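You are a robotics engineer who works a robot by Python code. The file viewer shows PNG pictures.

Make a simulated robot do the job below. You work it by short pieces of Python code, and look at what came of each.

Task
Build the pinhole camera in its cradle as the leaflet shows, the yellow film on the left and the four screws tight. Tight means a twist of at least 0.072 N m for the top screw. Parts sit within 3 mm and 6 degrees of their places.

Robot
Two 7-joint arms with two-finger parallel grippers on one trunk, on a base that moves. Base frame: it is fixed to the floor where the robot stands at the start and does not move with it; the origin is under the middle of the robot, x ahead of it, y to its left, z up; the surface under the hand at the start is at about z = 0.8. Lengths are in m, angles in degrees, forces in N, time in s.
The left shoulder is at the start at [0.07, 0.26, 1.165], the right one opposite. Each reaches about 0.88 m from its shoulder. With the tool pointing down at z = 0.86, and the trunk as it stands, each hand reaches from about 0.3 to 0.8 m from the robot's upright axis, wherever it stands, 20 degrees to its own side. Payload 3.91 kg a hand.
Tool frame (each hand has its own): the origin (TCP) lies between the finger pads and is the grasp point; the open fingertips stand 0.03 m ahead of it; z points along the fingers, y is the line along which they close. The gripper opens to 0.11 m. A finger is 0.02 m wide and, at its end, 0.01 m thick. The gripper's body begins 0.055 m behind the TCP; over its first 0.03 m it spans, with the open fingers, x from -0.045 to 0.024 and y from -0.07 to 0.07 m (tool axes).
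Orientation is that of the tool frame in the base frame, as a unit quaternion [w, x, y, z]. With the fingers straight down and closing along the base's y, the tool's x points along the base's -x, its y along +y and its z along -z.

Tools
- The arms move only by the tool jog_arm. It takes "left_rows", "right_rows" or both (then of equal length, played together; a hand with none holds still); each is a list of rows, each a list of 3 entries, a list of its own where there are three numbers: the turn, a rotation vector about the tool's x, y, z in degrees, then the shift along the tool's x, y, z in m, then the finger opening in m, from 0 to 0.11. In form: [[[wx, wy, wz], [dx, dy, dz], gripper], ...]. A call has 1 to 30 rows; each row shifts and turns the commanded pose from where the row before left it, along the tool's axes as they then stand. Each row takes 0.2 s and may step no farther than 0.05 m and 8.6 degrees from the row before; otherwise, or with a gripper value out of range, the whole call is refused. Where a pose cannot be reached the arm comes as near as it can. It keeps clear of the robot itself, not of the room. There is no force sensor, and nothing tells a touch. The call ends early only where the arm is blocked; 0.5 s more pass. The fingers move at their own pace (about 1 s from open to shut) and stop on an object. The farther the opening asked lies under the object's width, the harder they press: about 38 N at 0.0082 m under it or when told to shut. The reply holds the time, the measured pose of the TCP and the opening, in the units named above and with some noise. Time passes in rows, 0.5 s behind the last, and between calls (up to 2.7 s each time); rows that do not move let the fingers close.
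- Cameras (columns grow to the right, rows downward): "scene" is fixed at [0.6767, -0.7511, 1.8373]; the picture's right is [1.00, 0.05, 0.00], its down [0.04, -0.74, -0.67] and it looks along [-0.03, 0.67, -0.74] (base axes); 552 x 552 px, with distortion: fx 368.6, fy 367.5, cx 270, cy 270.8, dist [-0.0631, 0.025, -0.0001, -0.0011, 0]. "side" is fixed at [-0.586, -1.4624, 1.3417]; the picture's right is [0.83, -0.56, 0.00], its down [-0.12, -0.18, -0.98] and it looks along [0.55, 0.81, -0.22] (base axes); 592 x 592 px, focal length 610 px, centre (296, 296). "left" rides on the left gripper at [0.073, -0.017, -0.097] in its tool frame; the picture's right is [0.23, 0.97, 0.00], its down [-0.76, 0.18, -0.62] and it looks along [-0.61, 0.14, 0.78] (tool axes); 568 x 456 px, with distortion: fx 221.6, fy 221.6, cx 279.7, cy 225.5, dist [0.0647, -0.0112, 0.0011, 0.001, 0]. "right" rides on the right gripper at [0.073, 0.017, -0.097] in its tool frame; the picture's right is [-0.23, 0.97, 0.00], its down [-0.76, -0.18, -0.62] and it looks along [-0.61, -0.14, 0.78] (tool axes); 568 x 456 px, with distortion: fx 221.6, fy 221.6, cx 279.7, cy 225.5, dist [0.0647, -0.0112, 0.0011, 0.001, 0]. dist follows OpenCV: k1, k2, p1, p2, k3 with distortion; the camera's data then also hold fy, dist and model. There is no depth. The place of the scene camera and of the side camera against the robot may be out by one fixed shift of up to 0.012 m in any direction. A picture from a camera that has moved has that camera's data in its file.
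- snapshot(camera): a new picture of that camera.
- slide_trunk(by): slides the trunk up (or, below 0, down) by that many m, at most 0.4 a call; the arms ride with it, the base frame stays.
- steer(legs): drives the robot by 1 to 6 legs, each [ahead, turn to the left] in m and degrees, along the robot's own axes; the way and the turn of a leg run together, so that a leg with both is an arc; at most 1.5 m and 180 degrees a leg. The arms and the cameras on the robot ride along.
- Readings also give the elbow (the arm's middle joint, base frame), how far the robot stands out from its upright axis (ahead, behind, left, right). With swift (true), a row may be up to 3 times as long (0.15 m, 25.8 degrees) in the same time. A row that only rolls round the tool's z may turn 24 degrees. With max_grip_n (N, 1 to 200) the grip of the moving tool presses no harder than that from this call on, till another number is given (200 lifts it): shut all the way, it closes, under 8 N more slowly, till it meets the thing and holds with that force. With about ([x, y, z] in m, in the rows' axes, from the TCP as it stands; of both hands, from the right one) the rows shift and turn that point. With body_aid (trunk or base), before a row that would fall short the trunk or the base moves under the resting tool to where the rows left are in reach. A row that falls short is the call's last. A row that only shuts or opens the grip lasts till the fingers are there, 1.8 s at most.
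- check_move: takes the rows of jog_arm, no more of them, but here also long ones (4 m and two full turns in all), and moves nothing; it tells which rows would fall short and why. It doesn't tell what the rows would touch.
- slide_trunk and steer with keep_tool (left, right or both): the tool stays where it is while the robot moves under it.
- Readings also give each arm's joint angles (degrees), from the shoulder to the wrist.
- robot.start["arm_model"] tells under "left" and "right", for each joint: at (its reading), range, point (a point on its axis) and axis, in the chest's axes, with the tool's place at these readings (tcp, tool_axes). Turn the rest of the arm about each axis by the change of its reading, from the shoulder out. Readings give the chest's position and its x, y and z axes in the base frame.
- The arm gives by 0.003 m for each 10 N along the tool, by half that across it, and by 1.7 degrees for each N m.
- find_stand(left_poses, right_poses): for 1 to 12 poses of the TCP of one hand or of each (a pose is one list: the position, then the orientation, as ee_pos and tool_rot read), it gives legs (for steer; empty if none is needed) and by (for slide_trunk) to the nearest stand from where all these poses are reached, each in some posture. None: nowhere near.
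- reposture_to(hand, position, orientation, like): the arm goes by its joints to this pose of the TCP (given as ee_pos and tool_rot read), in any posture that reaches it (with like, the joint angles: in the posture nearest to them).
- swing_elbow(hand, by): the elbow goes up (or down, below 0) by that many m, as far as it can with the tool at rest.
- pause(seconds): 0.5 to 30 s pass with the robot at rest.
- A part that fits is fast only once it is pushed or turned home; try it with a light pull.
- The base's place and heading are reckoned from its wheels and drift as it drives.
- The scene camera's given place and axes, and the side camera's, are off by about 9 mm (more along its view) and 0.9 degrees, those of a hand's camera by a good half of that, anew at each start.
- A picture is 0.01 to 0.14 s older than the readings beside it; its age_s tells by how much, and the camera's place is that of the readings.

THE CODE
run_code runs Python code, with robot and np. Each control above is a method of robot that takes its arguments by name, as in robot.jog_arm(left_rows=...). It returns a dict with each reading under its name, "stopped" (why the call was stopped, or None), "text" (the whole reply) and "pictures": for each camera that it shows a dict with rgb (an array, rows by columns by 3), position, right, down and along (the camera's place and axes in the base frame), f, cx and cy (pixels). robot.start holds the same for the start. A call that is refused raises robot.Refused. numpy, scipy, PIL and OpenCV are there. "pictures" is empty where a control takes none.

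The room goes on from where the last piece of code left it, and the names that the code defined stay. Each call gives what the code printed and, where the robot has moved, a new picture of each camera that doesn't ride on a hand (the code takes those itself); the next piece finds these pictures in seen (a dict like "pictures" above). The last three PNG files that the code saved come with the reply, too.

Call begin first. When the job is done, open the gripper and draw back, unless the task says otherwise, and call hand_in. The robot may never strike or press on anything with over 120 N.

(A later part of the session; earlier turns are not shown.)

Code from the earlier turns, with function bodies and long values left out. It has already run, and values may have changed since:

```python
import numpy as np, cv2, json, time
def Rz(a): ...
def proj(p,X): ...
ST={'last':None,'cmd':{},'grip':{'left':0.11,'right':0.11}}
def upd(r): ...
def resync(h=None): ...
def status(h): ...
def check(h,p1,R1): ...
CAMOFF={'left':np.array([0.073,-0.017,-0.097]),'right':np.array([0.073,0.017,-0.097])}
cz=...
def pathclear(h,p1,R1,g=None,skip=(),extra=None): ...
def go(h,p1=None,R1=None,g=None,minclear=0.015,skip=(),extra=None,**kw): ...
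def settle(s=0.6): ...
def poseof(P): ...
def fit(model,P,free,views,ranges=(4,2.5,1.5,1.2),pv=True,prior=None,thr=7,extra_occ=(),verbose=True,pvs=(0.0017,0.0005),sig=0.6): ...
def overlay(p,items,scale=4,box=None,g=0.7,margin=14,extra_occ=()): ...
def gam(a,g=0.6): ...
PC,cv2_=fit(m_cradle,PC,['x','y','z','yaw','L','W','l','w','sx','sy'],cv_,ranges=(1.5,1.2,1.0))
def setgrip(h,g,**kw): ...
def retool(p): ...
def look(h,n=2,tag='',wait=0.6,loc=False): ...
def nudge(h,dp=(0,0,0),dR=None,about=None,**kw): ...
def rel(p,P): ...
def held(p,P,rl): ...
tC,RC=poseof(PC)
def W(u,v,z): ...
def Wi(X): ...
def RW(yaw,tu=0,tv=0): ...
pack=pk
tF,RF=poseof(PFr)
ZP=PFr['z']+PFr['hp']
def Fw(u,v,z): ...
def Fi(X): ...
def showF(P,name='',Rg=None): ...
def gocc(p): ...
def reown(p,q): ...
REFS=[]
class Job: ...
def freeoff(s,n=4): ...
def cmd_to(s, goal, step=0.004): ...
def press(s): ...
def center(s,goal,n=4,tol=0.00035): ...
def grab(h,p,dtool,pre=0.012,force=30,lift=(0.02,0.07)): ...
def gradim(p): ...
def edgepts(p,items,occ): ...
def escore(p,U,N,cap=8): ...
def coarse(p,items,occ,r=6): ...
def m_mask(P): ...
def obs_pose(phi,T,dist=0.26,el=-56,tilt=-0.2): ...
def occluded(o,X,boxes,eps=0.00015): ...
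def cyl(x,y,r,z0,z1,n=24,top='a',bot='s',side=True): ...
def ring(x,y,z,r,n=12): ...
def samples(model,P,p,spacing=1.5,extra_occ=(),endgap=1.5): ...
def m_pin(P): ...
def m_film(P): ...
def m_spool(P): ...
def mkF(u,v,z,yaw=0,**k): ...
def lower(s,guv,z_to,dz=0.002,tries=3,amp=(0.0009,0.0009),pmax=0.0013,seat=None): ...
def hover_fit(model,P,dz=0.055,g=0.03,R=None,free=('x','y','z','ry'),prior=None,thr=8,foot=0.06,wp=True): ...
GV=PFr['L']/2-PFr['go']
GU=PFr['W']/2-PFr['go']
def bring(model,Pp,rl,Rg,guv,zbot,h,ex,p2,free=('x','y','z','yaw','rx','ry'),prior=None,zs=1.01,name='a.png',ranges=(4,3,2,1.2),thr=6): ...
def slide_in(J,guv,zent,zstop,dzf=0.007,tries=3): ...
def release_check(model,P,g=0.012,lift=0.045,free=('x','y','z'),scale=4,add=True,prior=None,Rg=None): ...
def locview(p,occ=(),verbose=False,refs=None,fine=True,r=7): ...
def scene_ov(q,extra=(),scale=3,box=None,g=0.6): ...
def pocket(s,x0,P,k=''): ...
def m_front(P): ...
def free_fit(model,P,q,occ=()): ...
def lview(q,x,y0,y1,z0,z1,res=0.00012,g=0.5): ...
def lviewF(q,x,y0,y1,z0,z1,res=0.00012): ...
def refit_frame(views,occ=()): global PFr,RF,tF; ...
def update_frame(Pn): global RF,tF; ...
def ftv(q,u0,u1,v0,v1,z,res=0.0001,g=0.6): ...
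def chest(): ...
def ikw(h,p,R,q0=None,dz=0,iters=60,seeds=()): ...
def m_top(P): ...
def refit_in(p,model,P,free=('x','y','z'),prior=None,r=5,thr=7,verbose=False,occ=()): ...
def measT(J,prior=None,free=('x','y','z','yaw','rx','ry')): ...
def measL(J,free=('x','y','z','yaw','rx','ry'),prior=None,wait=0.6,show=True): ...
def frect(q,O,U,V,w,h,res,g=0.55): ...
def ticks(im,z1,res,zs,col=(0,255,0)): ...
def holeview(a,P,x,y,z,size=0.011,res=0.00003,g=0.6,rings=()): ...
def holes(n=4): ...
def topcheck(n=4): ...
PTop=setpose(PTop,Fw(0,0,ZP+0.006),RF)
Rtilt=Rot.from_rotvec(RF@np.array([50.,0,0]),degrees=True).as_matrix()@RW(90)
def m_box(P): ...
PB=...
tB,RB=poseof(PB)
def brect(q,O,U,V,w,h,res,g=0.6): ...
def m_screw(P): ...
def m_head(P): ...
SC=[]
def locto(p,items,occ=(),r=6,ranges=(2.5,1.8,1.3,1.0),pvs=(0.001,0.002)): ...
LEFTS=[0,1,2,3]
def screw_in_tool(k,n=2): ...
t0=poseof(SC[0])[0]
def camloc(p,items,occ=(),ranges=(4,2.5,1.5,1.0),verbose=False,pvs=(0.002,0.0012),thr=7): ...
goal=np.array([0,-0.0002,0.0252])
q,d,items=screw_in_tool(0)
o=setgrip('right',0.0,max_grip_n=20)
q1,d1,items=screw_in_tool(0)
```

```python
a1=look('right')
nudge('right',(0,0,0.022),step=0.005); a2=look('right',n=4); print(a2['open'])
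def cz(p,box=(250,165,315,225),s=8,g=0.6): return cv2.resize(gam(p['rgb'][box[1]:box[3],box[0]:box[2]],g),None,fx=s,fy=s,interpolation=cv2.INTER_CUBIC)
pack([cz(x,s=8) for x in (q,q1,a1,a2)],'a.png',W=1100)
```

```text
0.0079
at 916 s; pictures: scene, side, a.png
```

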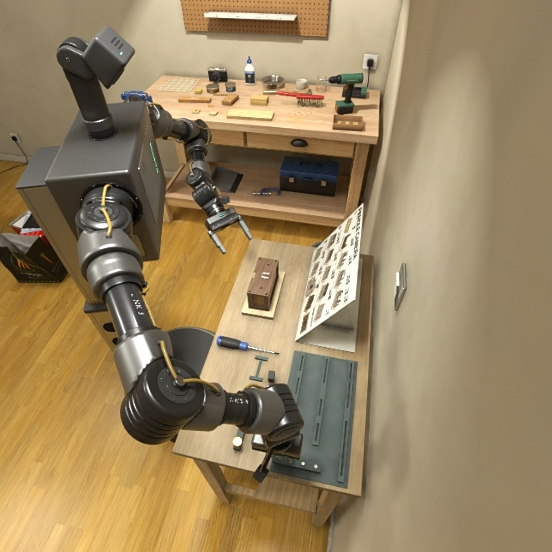

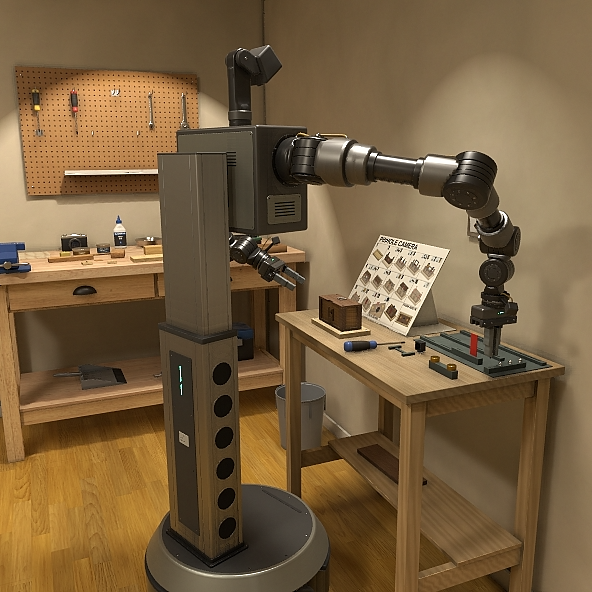

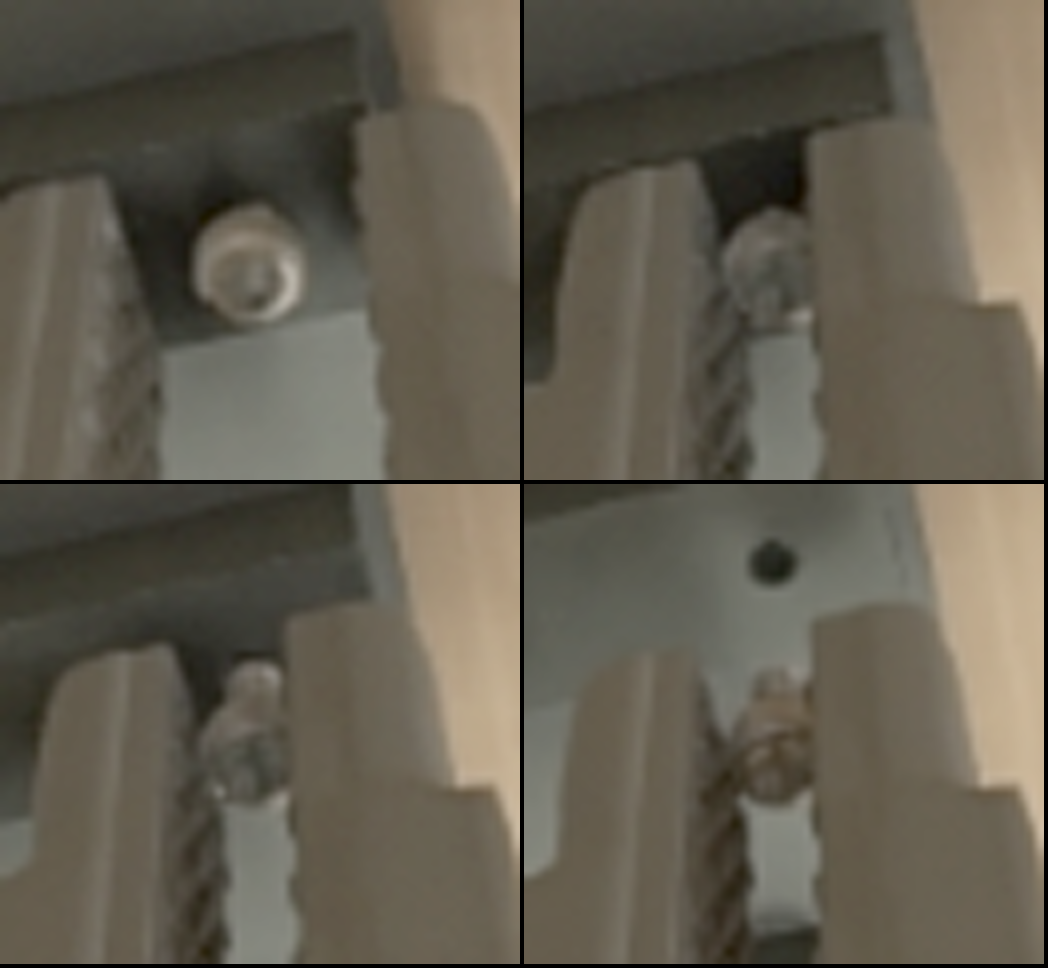

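```python
LEFTS.remove(0)
PS=dict(SC[0]); PS['Ls']=0.015; rlS=(np.array([-0.0001,-0.0003,0.0254]),RW(90).T@RC); a2S=a2
p0=ST['cmd']['right'][0]
go('right',[p0[0],p0[1],0.96],quiet=True,step=0.03)
go('right',W(0.1,-0.28,0.99),quiet=True)
HOLES={'FL':(-GU,GV),'BL':(GU,GV),'FR':(-GU,-GV),'BR':(GU,-GV)}; ZT=ZP+0.006
go('right',Fw(-GU,GV-0.02,0.99),quiet=True,minclear=0.005)
print(Wi(look('left',wait=0)['position']))
for phi in (0,20,40,55):
    for el in(-20,-30,-40):
        try:
            pp,RR=obs_pose(phi,Fw(0,0.05,0.895),0.24,el)
            print(phi,el,Wi(pp).round(3),pathclear('left',pp,RR),check('left',pp,RR)[:60])
        except Exception as e: print(phi,el,e)
```

```text
[-0.1579  0.1466  1.0663]
0 -20 [-0.008  0.122  1.016] (-0.0032227175167051066, 'other') left hand would fall short: row 6, 7, 8 (row 6: the arm woul
0 -30 [-0.008  0.142  1.002] (-0.0037554170895335824, 'other') every row is in reach
0 -40 [-0.008  0.159  0.984] (-0.0008889384025468879, 'other') every row is in reach
20 -20 [-0.032  0.115  1.016] (-0.0038597471664503654, 'other') left hand would fall short: row 5, 6, 7 (row 5: the arm woul
20 -30 [-0.038  0.134  1.002] (-0.0021999039579213907, 'other') every row is in reach
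20 -40 [-0.044  0.15   0.984] (0.00011523257745653902, 'other') every row is in reach
40 -20 [-0.052  0.1    1.016] (-0.004201389885262742, 'other') left hand would fall short: row 5, 6 (row 5: the arm would m
40 -30 [-0.065  0.116  1.002] (-0.001816797020728574, 'other') every row is in reach
40 -40 [-0.076  0.129  0.984] (-0.002628359142005773, 'other') every row is in reach
55 -20 [-0.063  0.085  1.016] (-0.0035643063338506534, 'other') left hand would fall short: row 5, 6 (row 5: the arm would m
55 -30 [-0.079  0.097  1.002] (-0.003762670635971559, 'other') left hand would fall short: row 4 (row 4: the arm would meet
55 -40 [-0.093  0.107  0.984] (-0.002982130884964706, 'other') every row is in reach
at 921 s; pictures: scene, side
```

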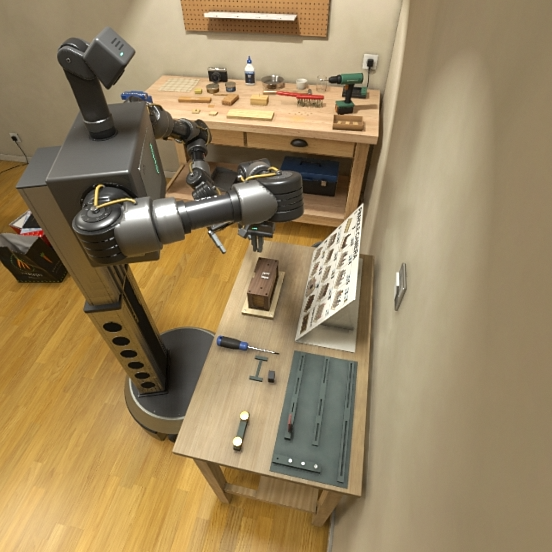

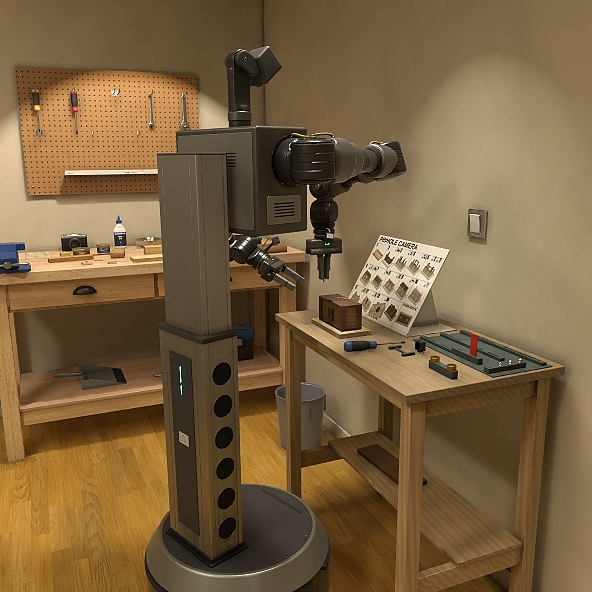

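```python
for phi in (0,20,40,55):
    for el in(-70,-80,-90):
        pp,RR=obs_pose(phi,Fw(0,0.05,0.895),0.26,el)
        print(phi,el,Wi(pp).round(3),'cam',Wi(pp+RR@CAMOFF['left']).round(3),pathclear('left',pp,RR),check('left',pp,RR)[:90])
```

```text
0 -70 [-0.007  0.206  0.928] cam [0.01  0.272 1.03 ] (0.022132027636777525, 'other') every row is in reach
0 -80 [-0.007  0.21   0.901] cam [0.01  0.292 0.989] (0.023267061364025045, 'other') every row is in reach
0 -90 [-0.007  0.208  0.873] cam [0.01  0.305 0.946] (0.02419813125585062, 'other') every row is in reach
20 -70 [-0.06   0.194  0.928] cam [-0.066  0.262  1.03 ] (0.025009001799423416, 'other') every row is in reach
20 -80 [-0.061  0.198  0.901] cam [-0.073  0.281  0.989] (0.026778513084064422, 'other') every row is in reach
20 -90 [-0.06   0.196  0.873] cam [-0.078  0.293  0.946] (0.022951017108525217, 'table') every row is in reach
40 -70 [-0.105  0.165  0.928] cam [-0.135  0.227  1.03 ] (0.028826189145993306, 'other') every row is in reach
40 -80 [-0.108  0.168  0.901] cam [-0.148  0.242  0.989] (0.03100150550371032, 'other') every row is in reach
40 -90 [-0.107  0.167  0.873] cam [-0.156  0.252  0.946] (0.022951017108525217, 'table') every row is in reach
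55 -70 [-0.132  0.134  0.928] cam [-0.176  0.186  1.03 ] (0.03422244034077889, 'other') every row is in reach
55 -80 [-0.134  0.136  0.901] cam [-0.192  0.198  0.989] (0.03442371380972336, 'other') every row is in reach
55 -90 [-0.133  0.135  0.873] cam [-0.203  0.205  0.946] (0.03389092774512465, 'other') every row is in reach
at 921 s; pictures: scene, side
```

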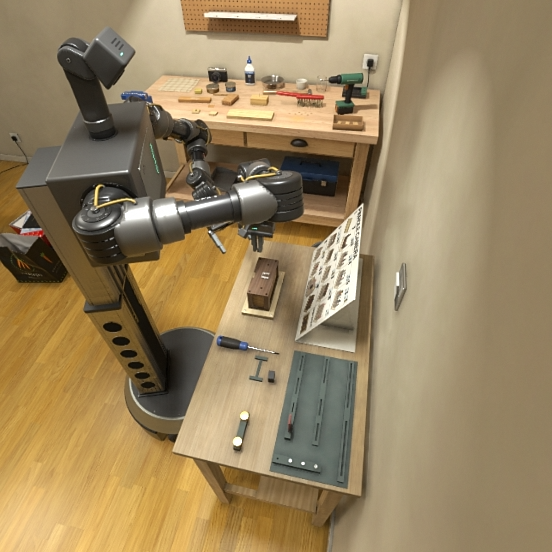

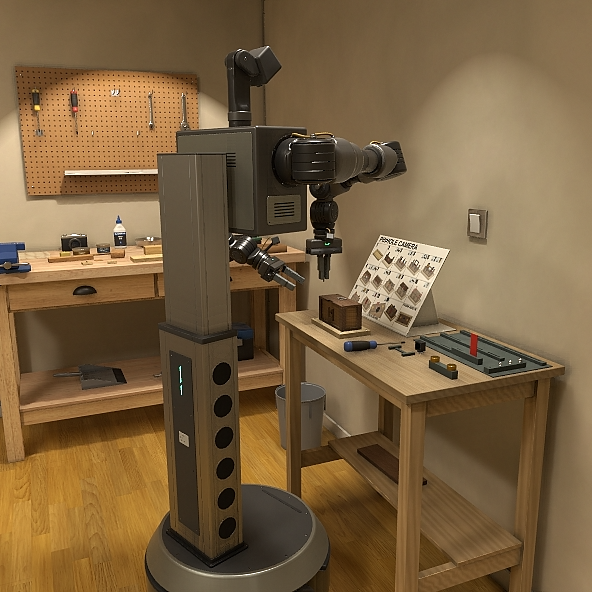

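```python
pp,RR=obs_pose(52,Fw(0,0.04,0.895),0.235,-83); print(Wi(pp),Wi(pp+RR@CAMOFF['left']),pathclear('left',pp,RR))
go('left',pp,RR,quiet=True,step=0.03,minclear=0.012); status('left'); print({k:v for k,v in ST['last'].items() if 'elbow' in k})
go('right',Fw(-GU,GV,ZT+0.042+0.012),RW(90),quiet=True,step=0.02,minclear=0.005); status('right')
a=look('right',n=4); b=look('left',n=4,wait=0)
qa=locview(a); qb=locview(b,[gocc(qa)]); print(qa['score'],qa['npts'],qb['score'],qb['npts'],Fi(qa['tcp']))
Pm=held(qa,PS,rlS)
pack([gam(a['rgb']),gam(b['rgb']),overlay(qa,[(m_screw,Pm)],10,margin=14),overlay(qb,[(m_screw,Pm)],10,margin=14)],'a.png',W=1200)
pack([overlay(x,REFS,3) for x in(qa,qb)],'b.png')
```

```text
[-0.1116  0.1177  0.8845] [-0.17    0.1849  0.9688] (0.02940793952963892, 'other')
left t 921.9 pos [0.5181 0.2009 0.883 ] err mm [-0.4 -1.2 -1.5] rot err [-0.01 -0.16 -0.11] open 0.0998 J [23.2, 45.7, -98.6, 105.2, 33.7, 10.3, -148.0] stop None
{'left_elbow': [0.2803, 0.569, 1.0727], 'right_elbow': [0.6668, -0.0761, 1.3343]}
right t 922.9 pos [0.5924 0.1493 0.9487] err mm [-0.7  2.5  0.1] rot err [-0.04  0.41 -0.19] open 0.0079 J [86.5, -8.9, -112.3, 93.1, -68.3, -4.2, 122.5] stop None
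0.6851339548679395 568 0.5865235621931915 564 [-0.0291  0.0787  0.9485]
at 924 s; pictures: scene, side, a.png, b.png
```

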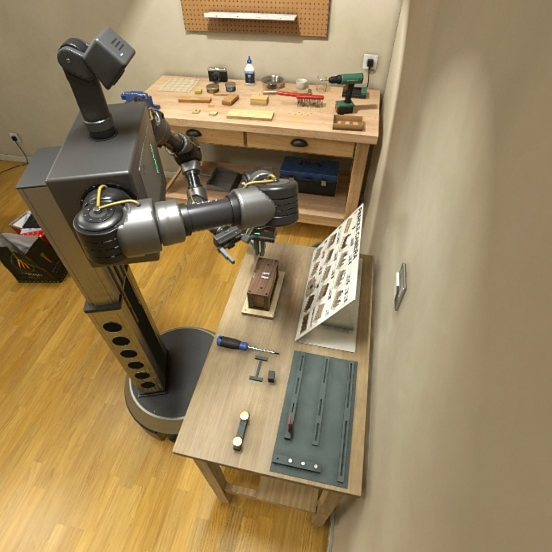

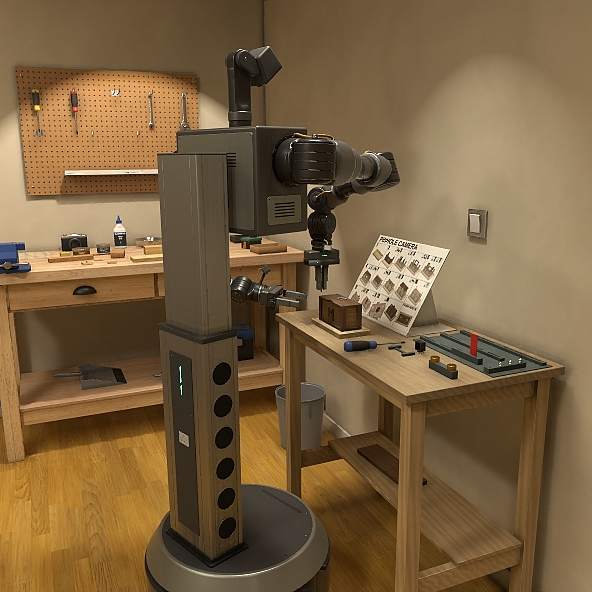

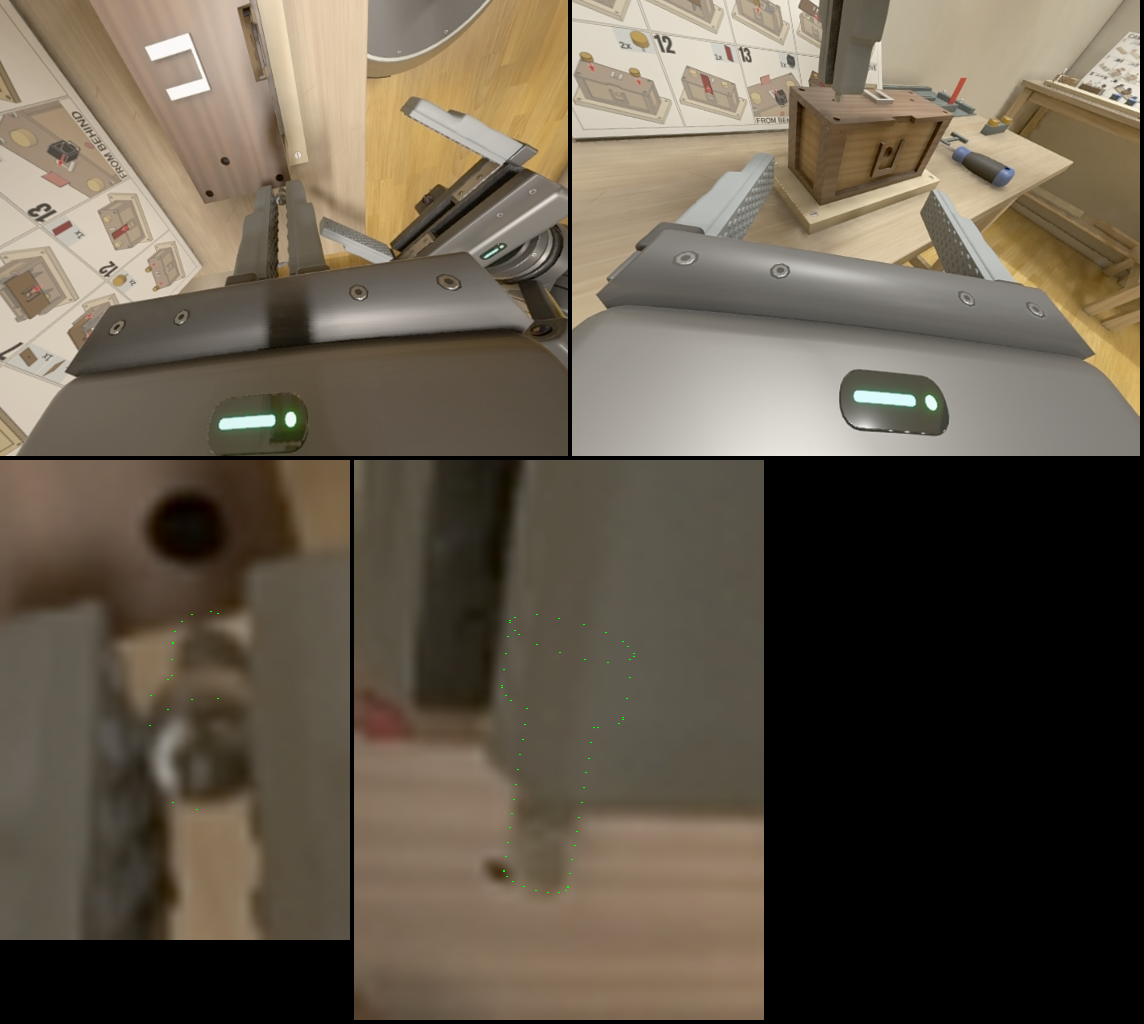

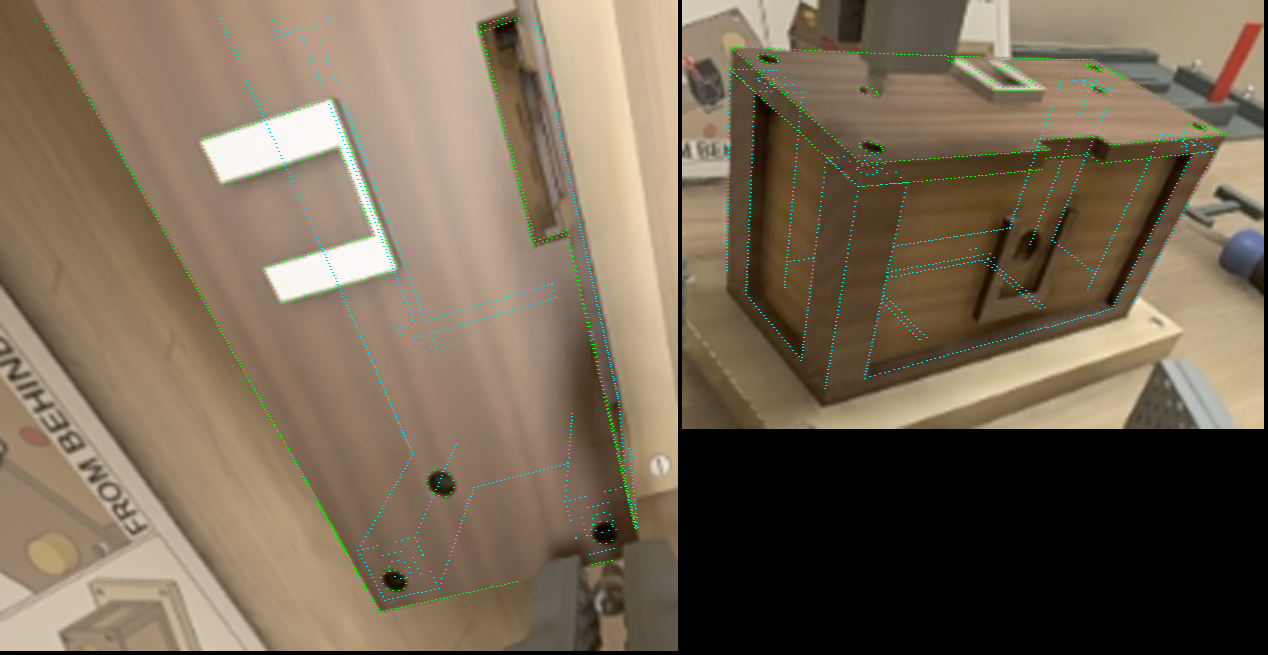

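```python
def m_shank(P): 
    e,b=cyl(0,0,P['rs'],-P['Ls'],-P['hh'],n=16,top='s'); return e,b+cyl(0,0,P['r'],-P['hh'],0,n=16)[1]
PS.update(rs=0.002,Ls=0.0145); Pm=held(qa,PS,rlS)
P,_=fit(m_screw,Pm,['x','y','Ls','rs','rx','ry'],[qa,qb,reown(a2S,qa)],pv=False,extra_occ=[gocc(qa)],ranges=(1.5,1.2,1),thr=3,prior=dict(x=0.0005,y=0.0005,Ls=0.001,rs=0.0003,rx=1,ry=1))
rl=rel(qa,P); print(rl[0]*1000, 'tip in tool',(rl[0]+rl[1]@[0,0,-P['Ls']])*1000)
pack([overlay(x,[(m_screw,P)],12,margin=10,g=0.45) for x in (qa,qb,reown(a2S,qa))],'a.png')
```

```text
fit n [10, 13, 10] med px 0.382
  x=592.70(0.26)  y=149.65(0.22)  Ls=14.92(0.28)  rs=2.04(0.17)  rx=-0.10(0.87)  ry=0.77(0.89)
[-0.1827 -0.2425 25.4004] tip in tool [-0.2231 -0.2444 40.3229]
at 924 s; pictures: a.png
```

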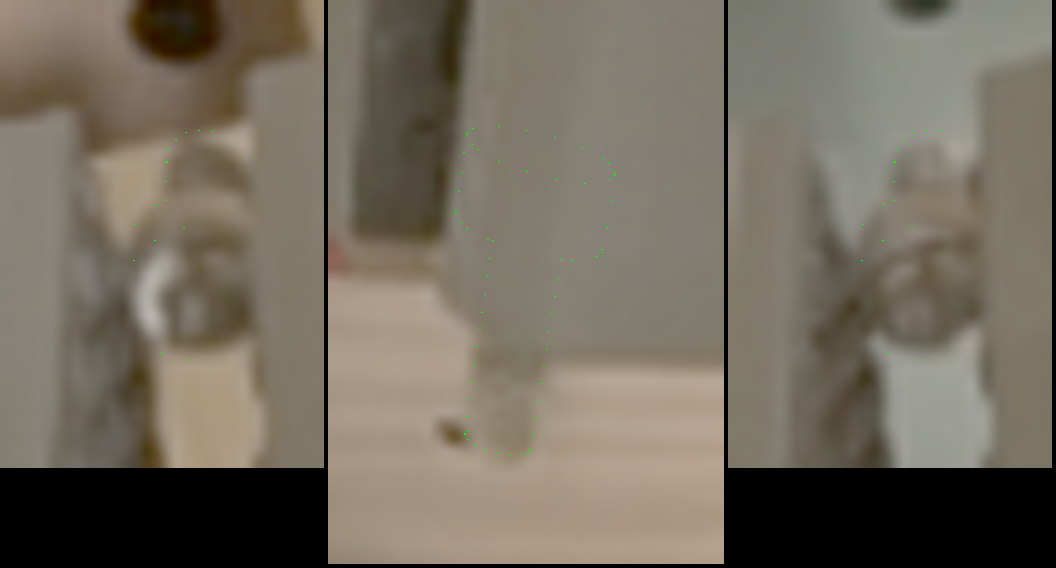

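```python
PS=dict(P); PS['Ls']=0.0148; rlS=(rl[0],RW(90).T@RC)
J=Job('right',m_screw,PS,rlS,RF); J.pt=np.array([0,0,-PS['Ls']]); J.meas()
g=np.array(HOLES['FL'])
center(J,np.r_[g,ZT+0.002],6,tol=0.00025)
def zoomtip(J,s=12,n=3):
    b=look('left',n=n,wait=0); qb=locview(b,[gocc(J.q)]); J.qb=qb
    out=[]
    for x in(J.q,qb):
        c=proj(x,J.t+J.R@J.pt*0.7).round().astype(int); box=(c[0]-20,c[1]-18,c[0]+20,c[1]+18)
        out.append(overlay(x,[(J.model,J.Pm),(m_top,PTop)],s,box=box,g=0.5))
    return out
pack(zoomtip(J),'a.png')
```

```text
pt [-29.4   78.7  908.32] rot [-0.27  0.78 -0.26] vis-cmd [-0.77  2.6  -0.06]
 pt [-28.06  77.09 896.31] rot [-0.03 -0.18  0.28] vis-cmd [-0.63  3.61 -0.33]
 pt [-28.7   76.03 896.18] rot [-0.05 -0.17  0.26] vis-cmd [-1.    3.54 -0.73]
 pt [-28.7   76.04 896.18] rot [-0.05 -0.17  0.27] vis-cmd [-1.19  3.51 -0.93]
 pt [-28.45  75.25 896.03] rot [-0.04 -0.18  0.28] vis-cmd [-1.07  2.7  -1.22]
 pt [-28.42  75.24 896.02] rot [-0.05 -0.18  0.27] vis-cmd [-1.18  2.4  -1.52]
 pt [-27.34  75.68 896.92] rot [-0.05 -0.18  0.28] vis-cmd [-0.17  2.44 -0.89]
at 930 s; pictures: scene, side, a.png
```

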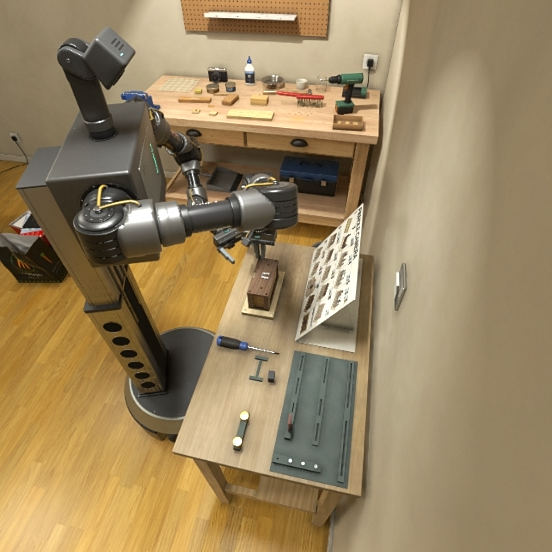

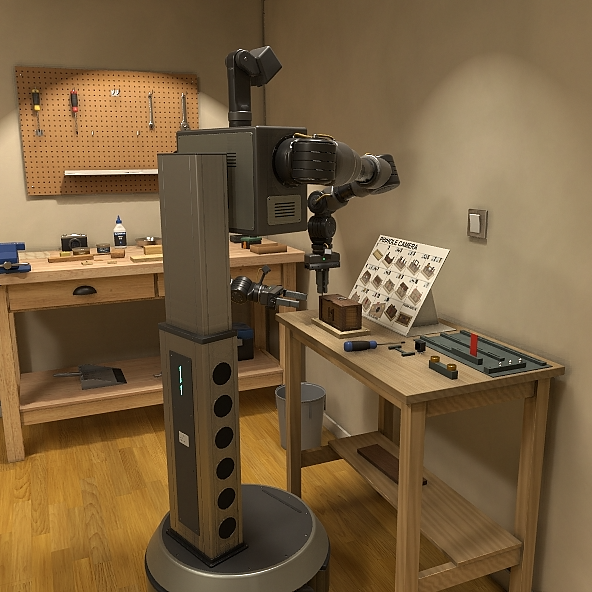

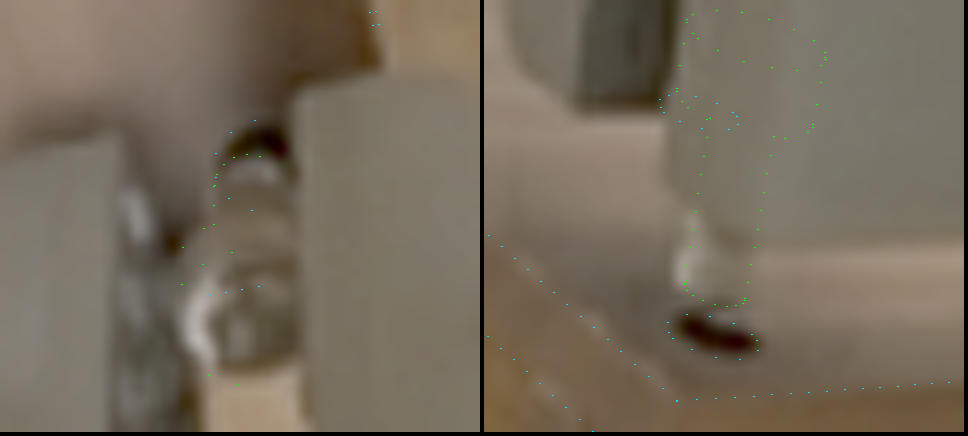

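```python
freeoff(J,5); print(J.o0*1000)
cmd_to(J,np.r_[g,ZT+0.001]); J.meas()
cmd_to(J,np.r_[g,ZT-0.001]); J.meas(); print(press(J))
ims=zoomtip(J)
if press(J)<0.0012:
    cmd_to(J,np.r_[g,ZT-0.003]); J.meas(); freeoff(J,5)
    cmd_to(J,np.r_[g,ZT-0.0045]); J.meas(); print(press(J))
    ims+=zoomtip(J)
pack(ims,'a.png',W=1000)
```

```text
[-0.9222  2.9186 -1.0603]
 pt [-27.62  75.1  895.15] rot [-0.06 -0.19  0.24] vis-cmd [-0.22  1.92 -1.5 ]
 pt [-27.7   75.58 893.57] rot [-0.05 -0.18  0.26] vis-cmd [-0.29  2.39 -1.07]
-1.1811528531291459e-05
 pt [-27.77  75.9  890.34] rot [-0.05 -0.22  0.26] vis-cmd [-0.39  2.71 -2.31]
 pt [-28.06  75.96 888.7 ] rot [-0.16 -0.22  0.28] vis-cmd [-0.19  2.31 -2.84]
-0.0013869157296911405
at 934 s; pictures: scene, side, a.png
```

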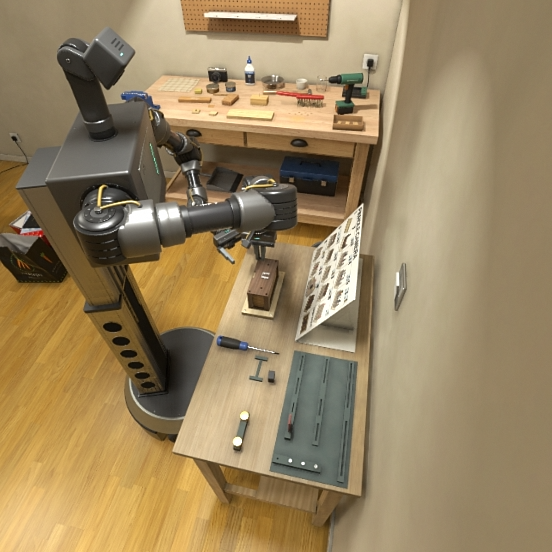

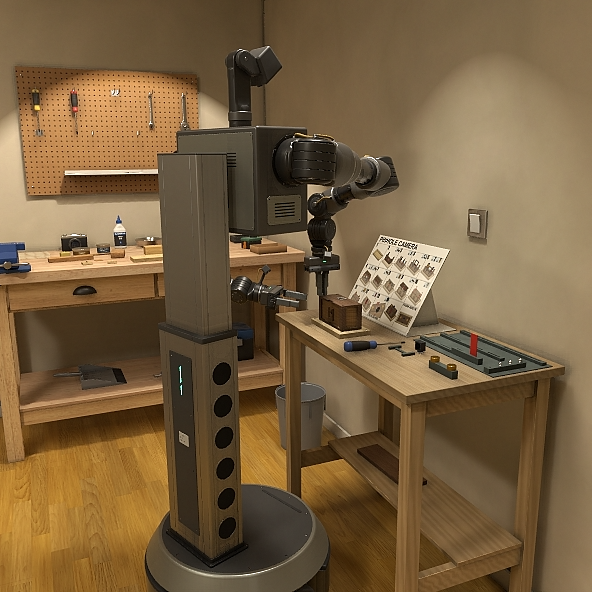

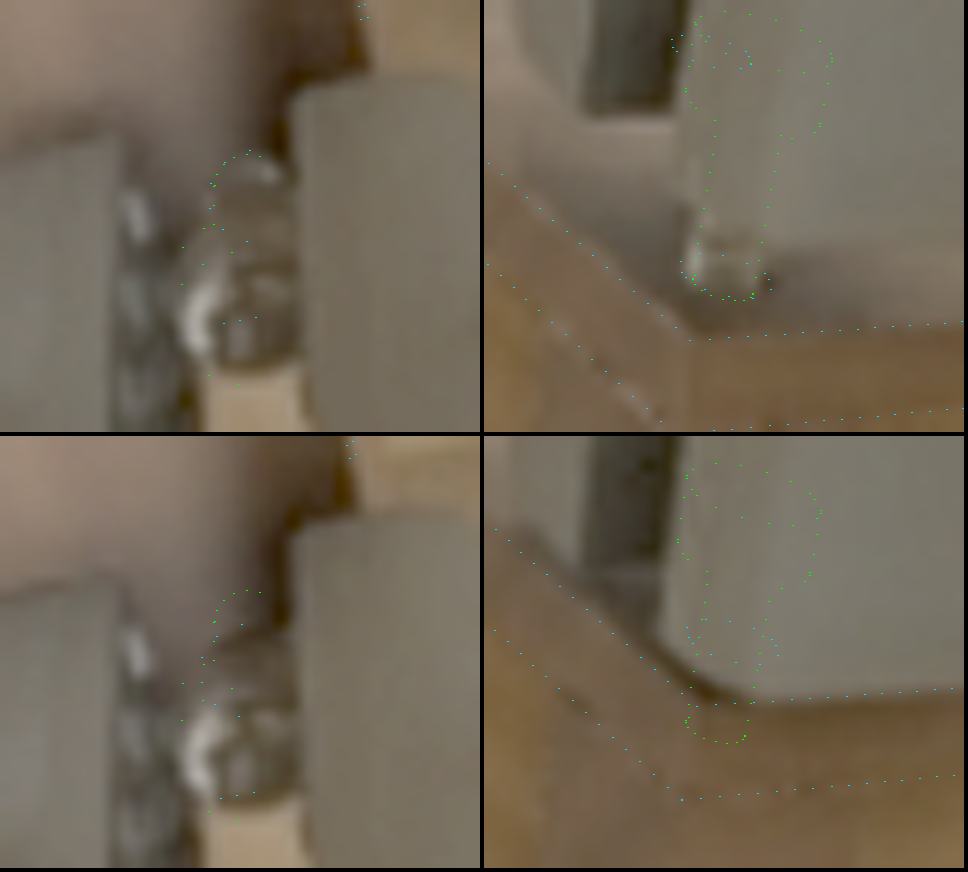

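```python
for k in range(3):
    nudge('right',(0,0,-0.001),step=0.001); J.meas()
status('right')
pack(zoomtip(J),'a.png',W=1000)
```

```text
pt [-28.06  75.96 888.68] rot [-0.18 -0.22  0.28] vis-cmd [-0.19  2.32 -1.86]
 pt [-28.06  75.97 888.66] rot [-0.1  -0.23  0.28] vis-cmd [-0.2   2.28 -0.87]
 pt [-28.05  75.98 888.66] rot [-0.04 -0.24  0.27] vis-cmd [-0.19  2.25  0.12]
right t 936.3 pos [0.593  0.1448 0.9301] err mm [0.3 0.5 1.4] rot err [-0.17  0.33 -0.04] open 0.0079 J [84.5, -9.2, -113.9, 91.9, -67.4, -6.7, 121.1] stop None
at 936 s; pictures: scene, side, a.png
```

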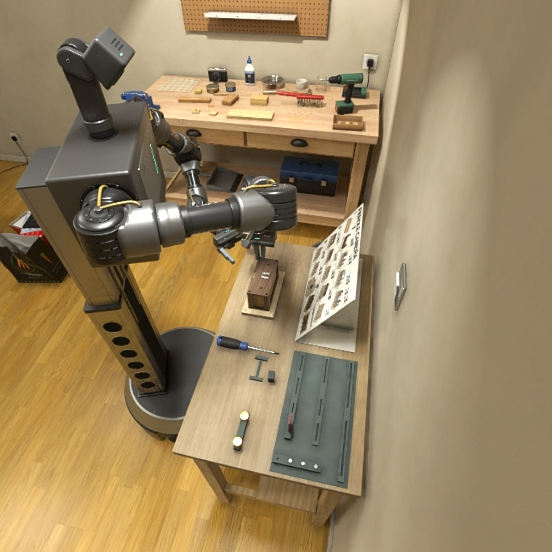

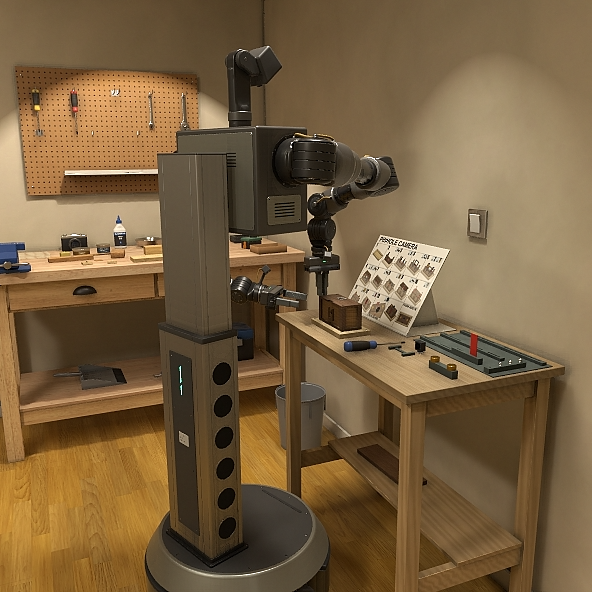

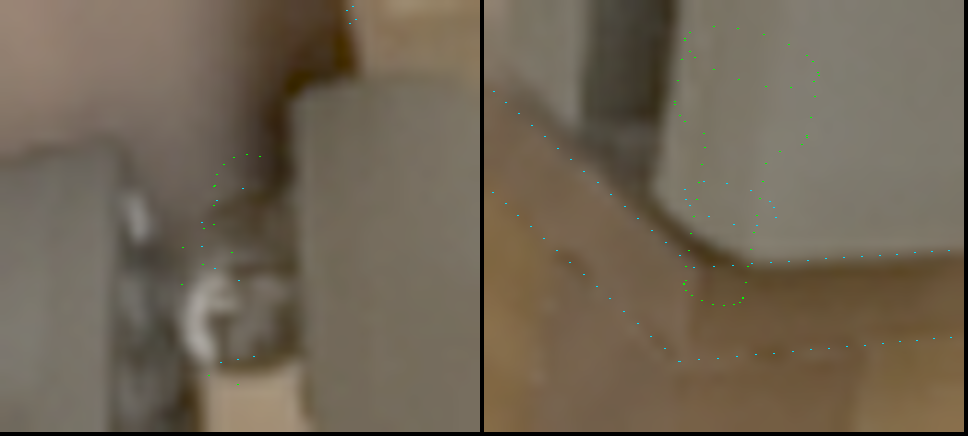

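```python
nudge('right',(0,0,0.016),step=0.004); J.meas()
def roll(h,deg,g=None,per=24,dz=0,**kw):
    # deg>0: clockwise seen from behind the tool (about tool +z)
    n=int(np.ceil(abs(deg)/per)); g=ST['grip'][h] if g is None else g; ST['grip'][h]=g
    rows=[[[0,0,float(deg/n)],[0,0,float(dz/n)],float(g)]]*n
    for i in range(0,n,30):
        r=upd(robot.jog_arm(**{h+'_rows':rows[i:i+30]},**kw))
        if r['stopped']: print('STOPPED',r['text']); resync(h); raise RuntimeError('stopped')
    p0,R0=ST['cmd'][h]; ST['cmd'][h]=(p0+R0[:,2]*dz,R0@Rz(deg))
def rollclear(h,deg,extra=None,skip=()):
    p0,R0=ST['cmd'][h]; best=(9,None); sv=ST['cmd'][h]; n=int(np.ceil(abs(deg)/90))
    for k in range(n):
        ST['cmd'][h]=(p0,R0@Rz(deg*k/n)); c=pathclear(h,p0,R0@Rz(deg*(k+1)/n),extra=extra,skip=skip)
        if c[0]<best[0]: best=c
    ST['cmd'][h]=sv; return best
print(rollclear('right',-280,skip=('frame',)))
if rollclear('right',-280,skip=('frame',))[0]>0.012:
    for k in range(6):
        roll('right',-46); J.meas(); print('    J',ST['last']['right_joint angles'],round(J.q['score'],2),J.q['npts'])
```

```text
pt [-27.73  76.56 903.68] rot [-0.12 -0.16  0.35] vis-cmd [ 0.18  2.87 -0.86]
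(0.039013459048006724, 'other')
 pt [-27.62  76.64 903.16] rot [ 0.12 -0.09 46.19] vis-cmd [ 0.58  2.66 -1.38]
    J [90.6, -10.9, -119.0, 94.7, -61.3, -2.1, 79.3] 0.79 399
 pt [-28.21  75.72 901.82] rot [-0.03 -0.42 92.36] vis-cmd [ 0.05  1.73 -2.72]
    J [90.6, -10.6, -119.3, 95.0, -60.6, -2.5, 33.2] 0.8 796
 pt [-29.22  76.04 901.8 ] rot [ -0.27  -0.45 138.32] vis-cmd [-0.87  2.26 -2.74]
    J [90.4, -10.7, -119.2, 94.9, -60.8, -2.5, -12.8] 0.74 480
 pt [-28.49  76.15 902.7 ] rot [   0.31    0.04 -175.86] vis-cmd [-0.14  2.74 -1.83]
    J [90.9, -11.1, -119.9, 95.0, -60.1, -2.1, -58.4] 0.61 229
 pt [-27.86  76.17 902.7 ] rot [   0.25    0.28 -129.83] vis-cmd [ 0.36  2.7  -1.83]
    J [91.8, -11.0, -120.0, 95.7, -59.6, -1.7, -103.8] 0.67 265
 pt [-28.58  76.19 902.7 ] rot [  0.06  -0.07 -83.76] vis-cmd [-0.58  2.84 -1.84]
    J [94.1, -12.6, -123.2, 96.1, -55.9, 0.1, -148.1] 0.71 528
at 947 s; pictures: scene, side
```

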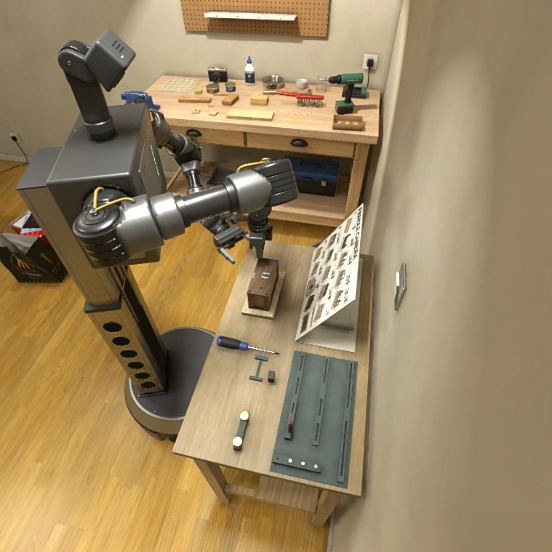

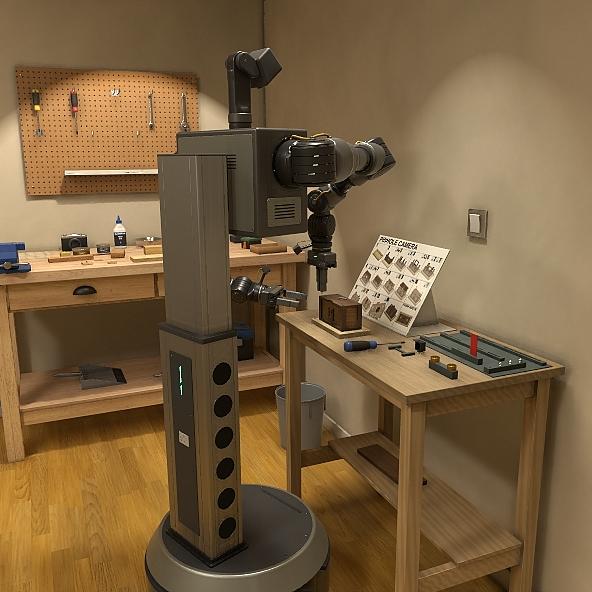

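```python
J.Rg=RF@Rz(276); J.hist=[]; J.meas(); ims=zoomtip(J)
center(J,np.r_[g,ZT+0.002],3,tol=0.0004); ims+=zoomtip(J)
pack(ims,'a.png',W=1000)
```

```text
pt [-28.61  76.31 902.68] rot [ 0.01 -0.08  0.19] vis-cmd [-0.6   2.94 -1.86]
 pt [-28.3   75.41 896.19] rot [-0.03 -0.04  0.17] vis-cmd [-0.55  2.28 -2.26]
 pt [-27.63  77.28 896.48] rot [ 0.04 -0.08  0.18] vis-cmd [ 0.11  3.41 -2.36]
 pt [-28.14  76.08 896.93] rot [-0.03 -0.07  0.17] vis-cmd [-0.02  2.87 -1.96]
at 951 s; pictures: scene, side, a.png
```

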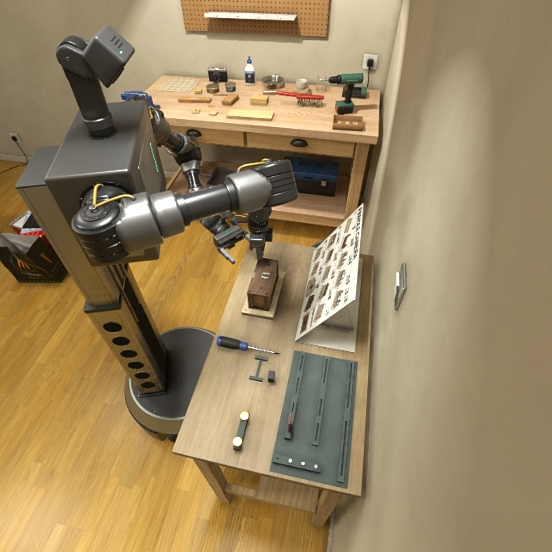

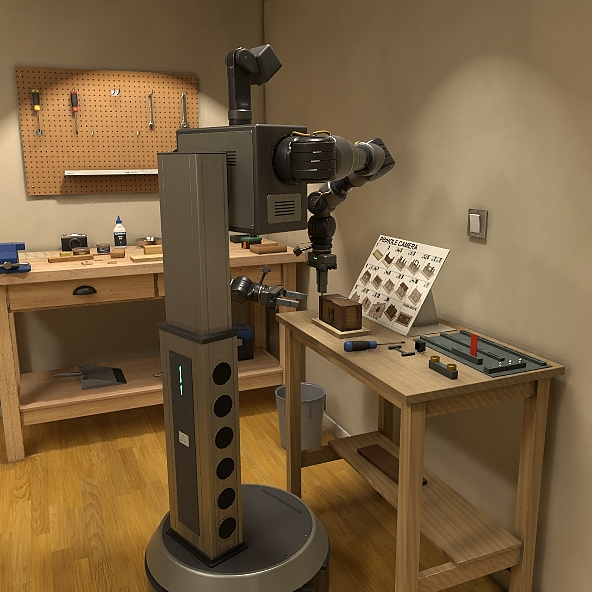

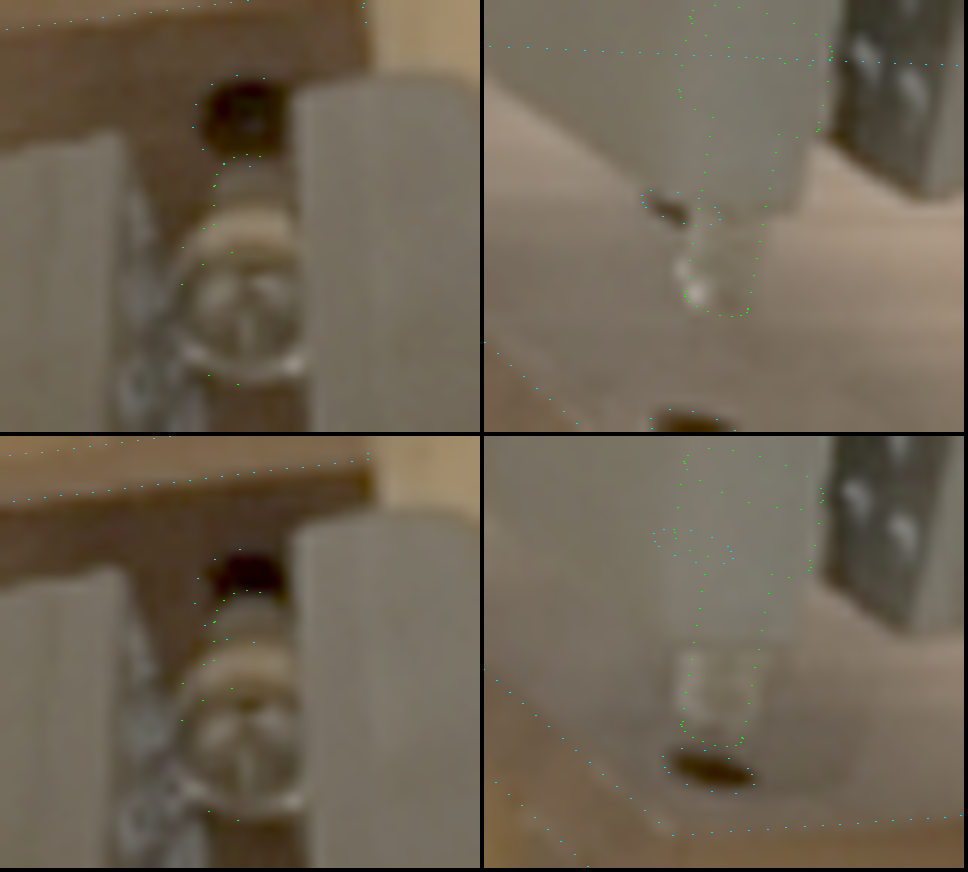

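```python
for z in (ZT-0.001,ZT-0.004):
    cmd_to(J,np.r_[g,z]); J.meas(); freeoff(J,4)
cmd_to(J,np.r_[g,ZP-0.0015]); J.meas(); print('press',press(J))
if J.e[2]<ZP+0.0006:
    for k in range(5):
        roll('right',60); J.meas(); print('    press %.2f'%(press(J)*1000),ST['last']['right_joint angles'][6],ST['last']['right_opening'],round(J.q['score'],2))
pack(zoomtip(J),'a.png',W=1000)
```

```text
pt [-27.34  75.34 893.46] rot [-0.09 -0.23  0.34] vis-cmd [ 0.71  2.13 -2.31]
 pt [-28.59  76.35 890.36] rot [-0.06 -0.21  0.3 ] vis-cmd [-0.19  2.9  -2.45]
 pt [-28.42  76.18 887.89] rot [-0.06 -0.16  0.25] vis-cmd [ 0.1   2.91 -1.46]
press 0.000806523467623943
 pt [-28.49  76.67 887.8 ] rot [  0.35  -0.33 -59.99] vis-cmd [ 0.12  3.33 -1.56]
    press 0.71 -94.8 0.0079 0.61
 pt [-28.34  76.36 887.4 ] rot [   0.27   -0.12 -119.71] vis-cmd [ 0.62  2.87 -1.95]
    press 0.32 -36.9 0.0079 0.7
 pt [-27.88  76.36 887.5 ] rot [   0.51    0.16 -179.5 ] vis-cmd [ 0.93  2.53 -1.85]
    press 0.42 23.2 0.0079 0.69
 pt [-28.3   76.12 887.49] rot [  0.38  -0.18 120.58] vis-cmd [ 0.58  2.09 -1.86]
    press 0.41 82.7 0.0079 0.76
 pt [-28.34  75.91 887.12] rot [-0.39 -0.2  60.51] vis-cmd [-0.04  2.46 -2.23]
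    press 0.04 142.4 0.0079 0.73
at 961 s; pictures: scene, side, a.png
```

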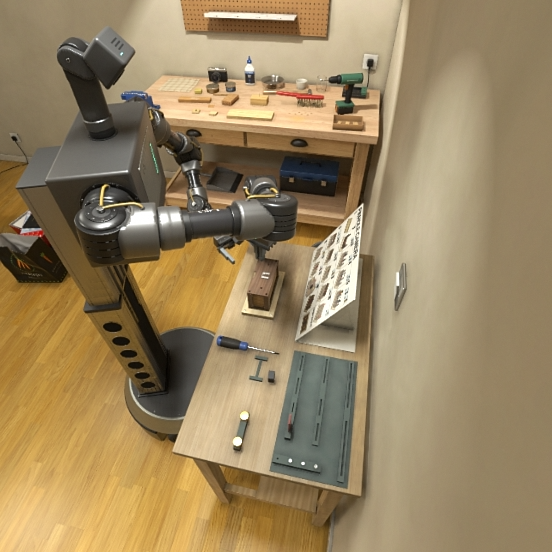

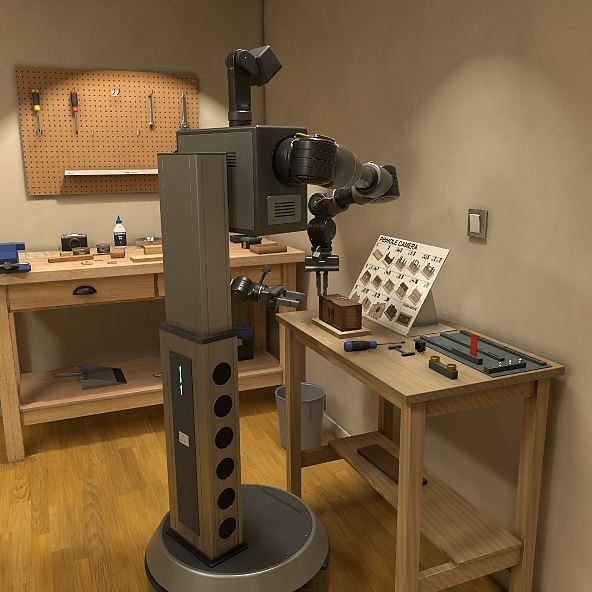

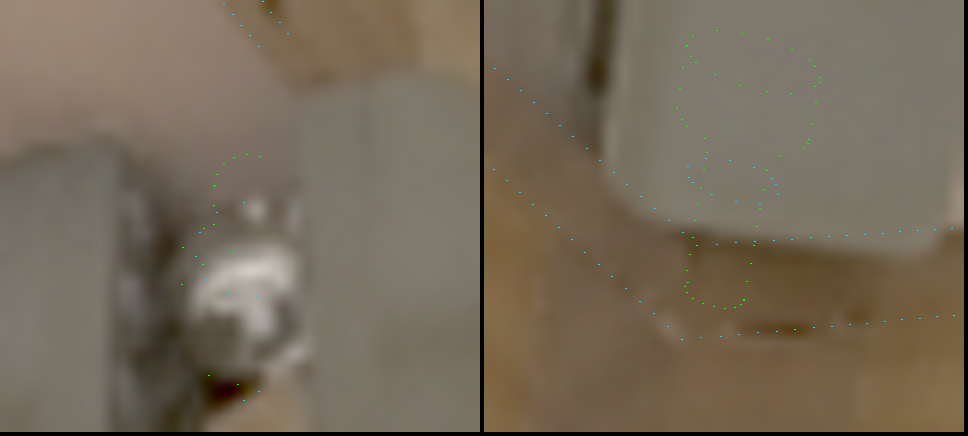

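```python
setgrip('right',0.018); settle(0.5)
nudge('right',(0,0,0.012),step=0.006)
roll('right',-100); a=look('right',n=4); b=look('left',n=4,wait=0); qa=locview(a); qb=locview(b,[gocc(qa)])
Ph=mkF(g[0],g[1],0.8871+0.0148,r=0.00435,hh=0.0038,rs=0.0024,Ls=0.0148)
P,_=fit(m_head,Ph,['x','y','z'],[qa,qb],pv=False,extra_occ=[gocc(qa)],ranges=(1.5,1.2,1),thr=4); showF(P)
pack([overlay(x,[(m_head,P)],12,margin=12,g=0.55) for x in (qa,qb)]+[gam(b['rgb'])],'a.png')
```

```text
fit n [26, 24] med px 0.298
  x=593.26(0.16)  y=146.72(0.16)  z=901.84(0.15)
 F u,v,z mm [-28.17  76.02 901.84] rot [0. 0. 0.]
at 965 s; pictures: scene, side, a.png
```

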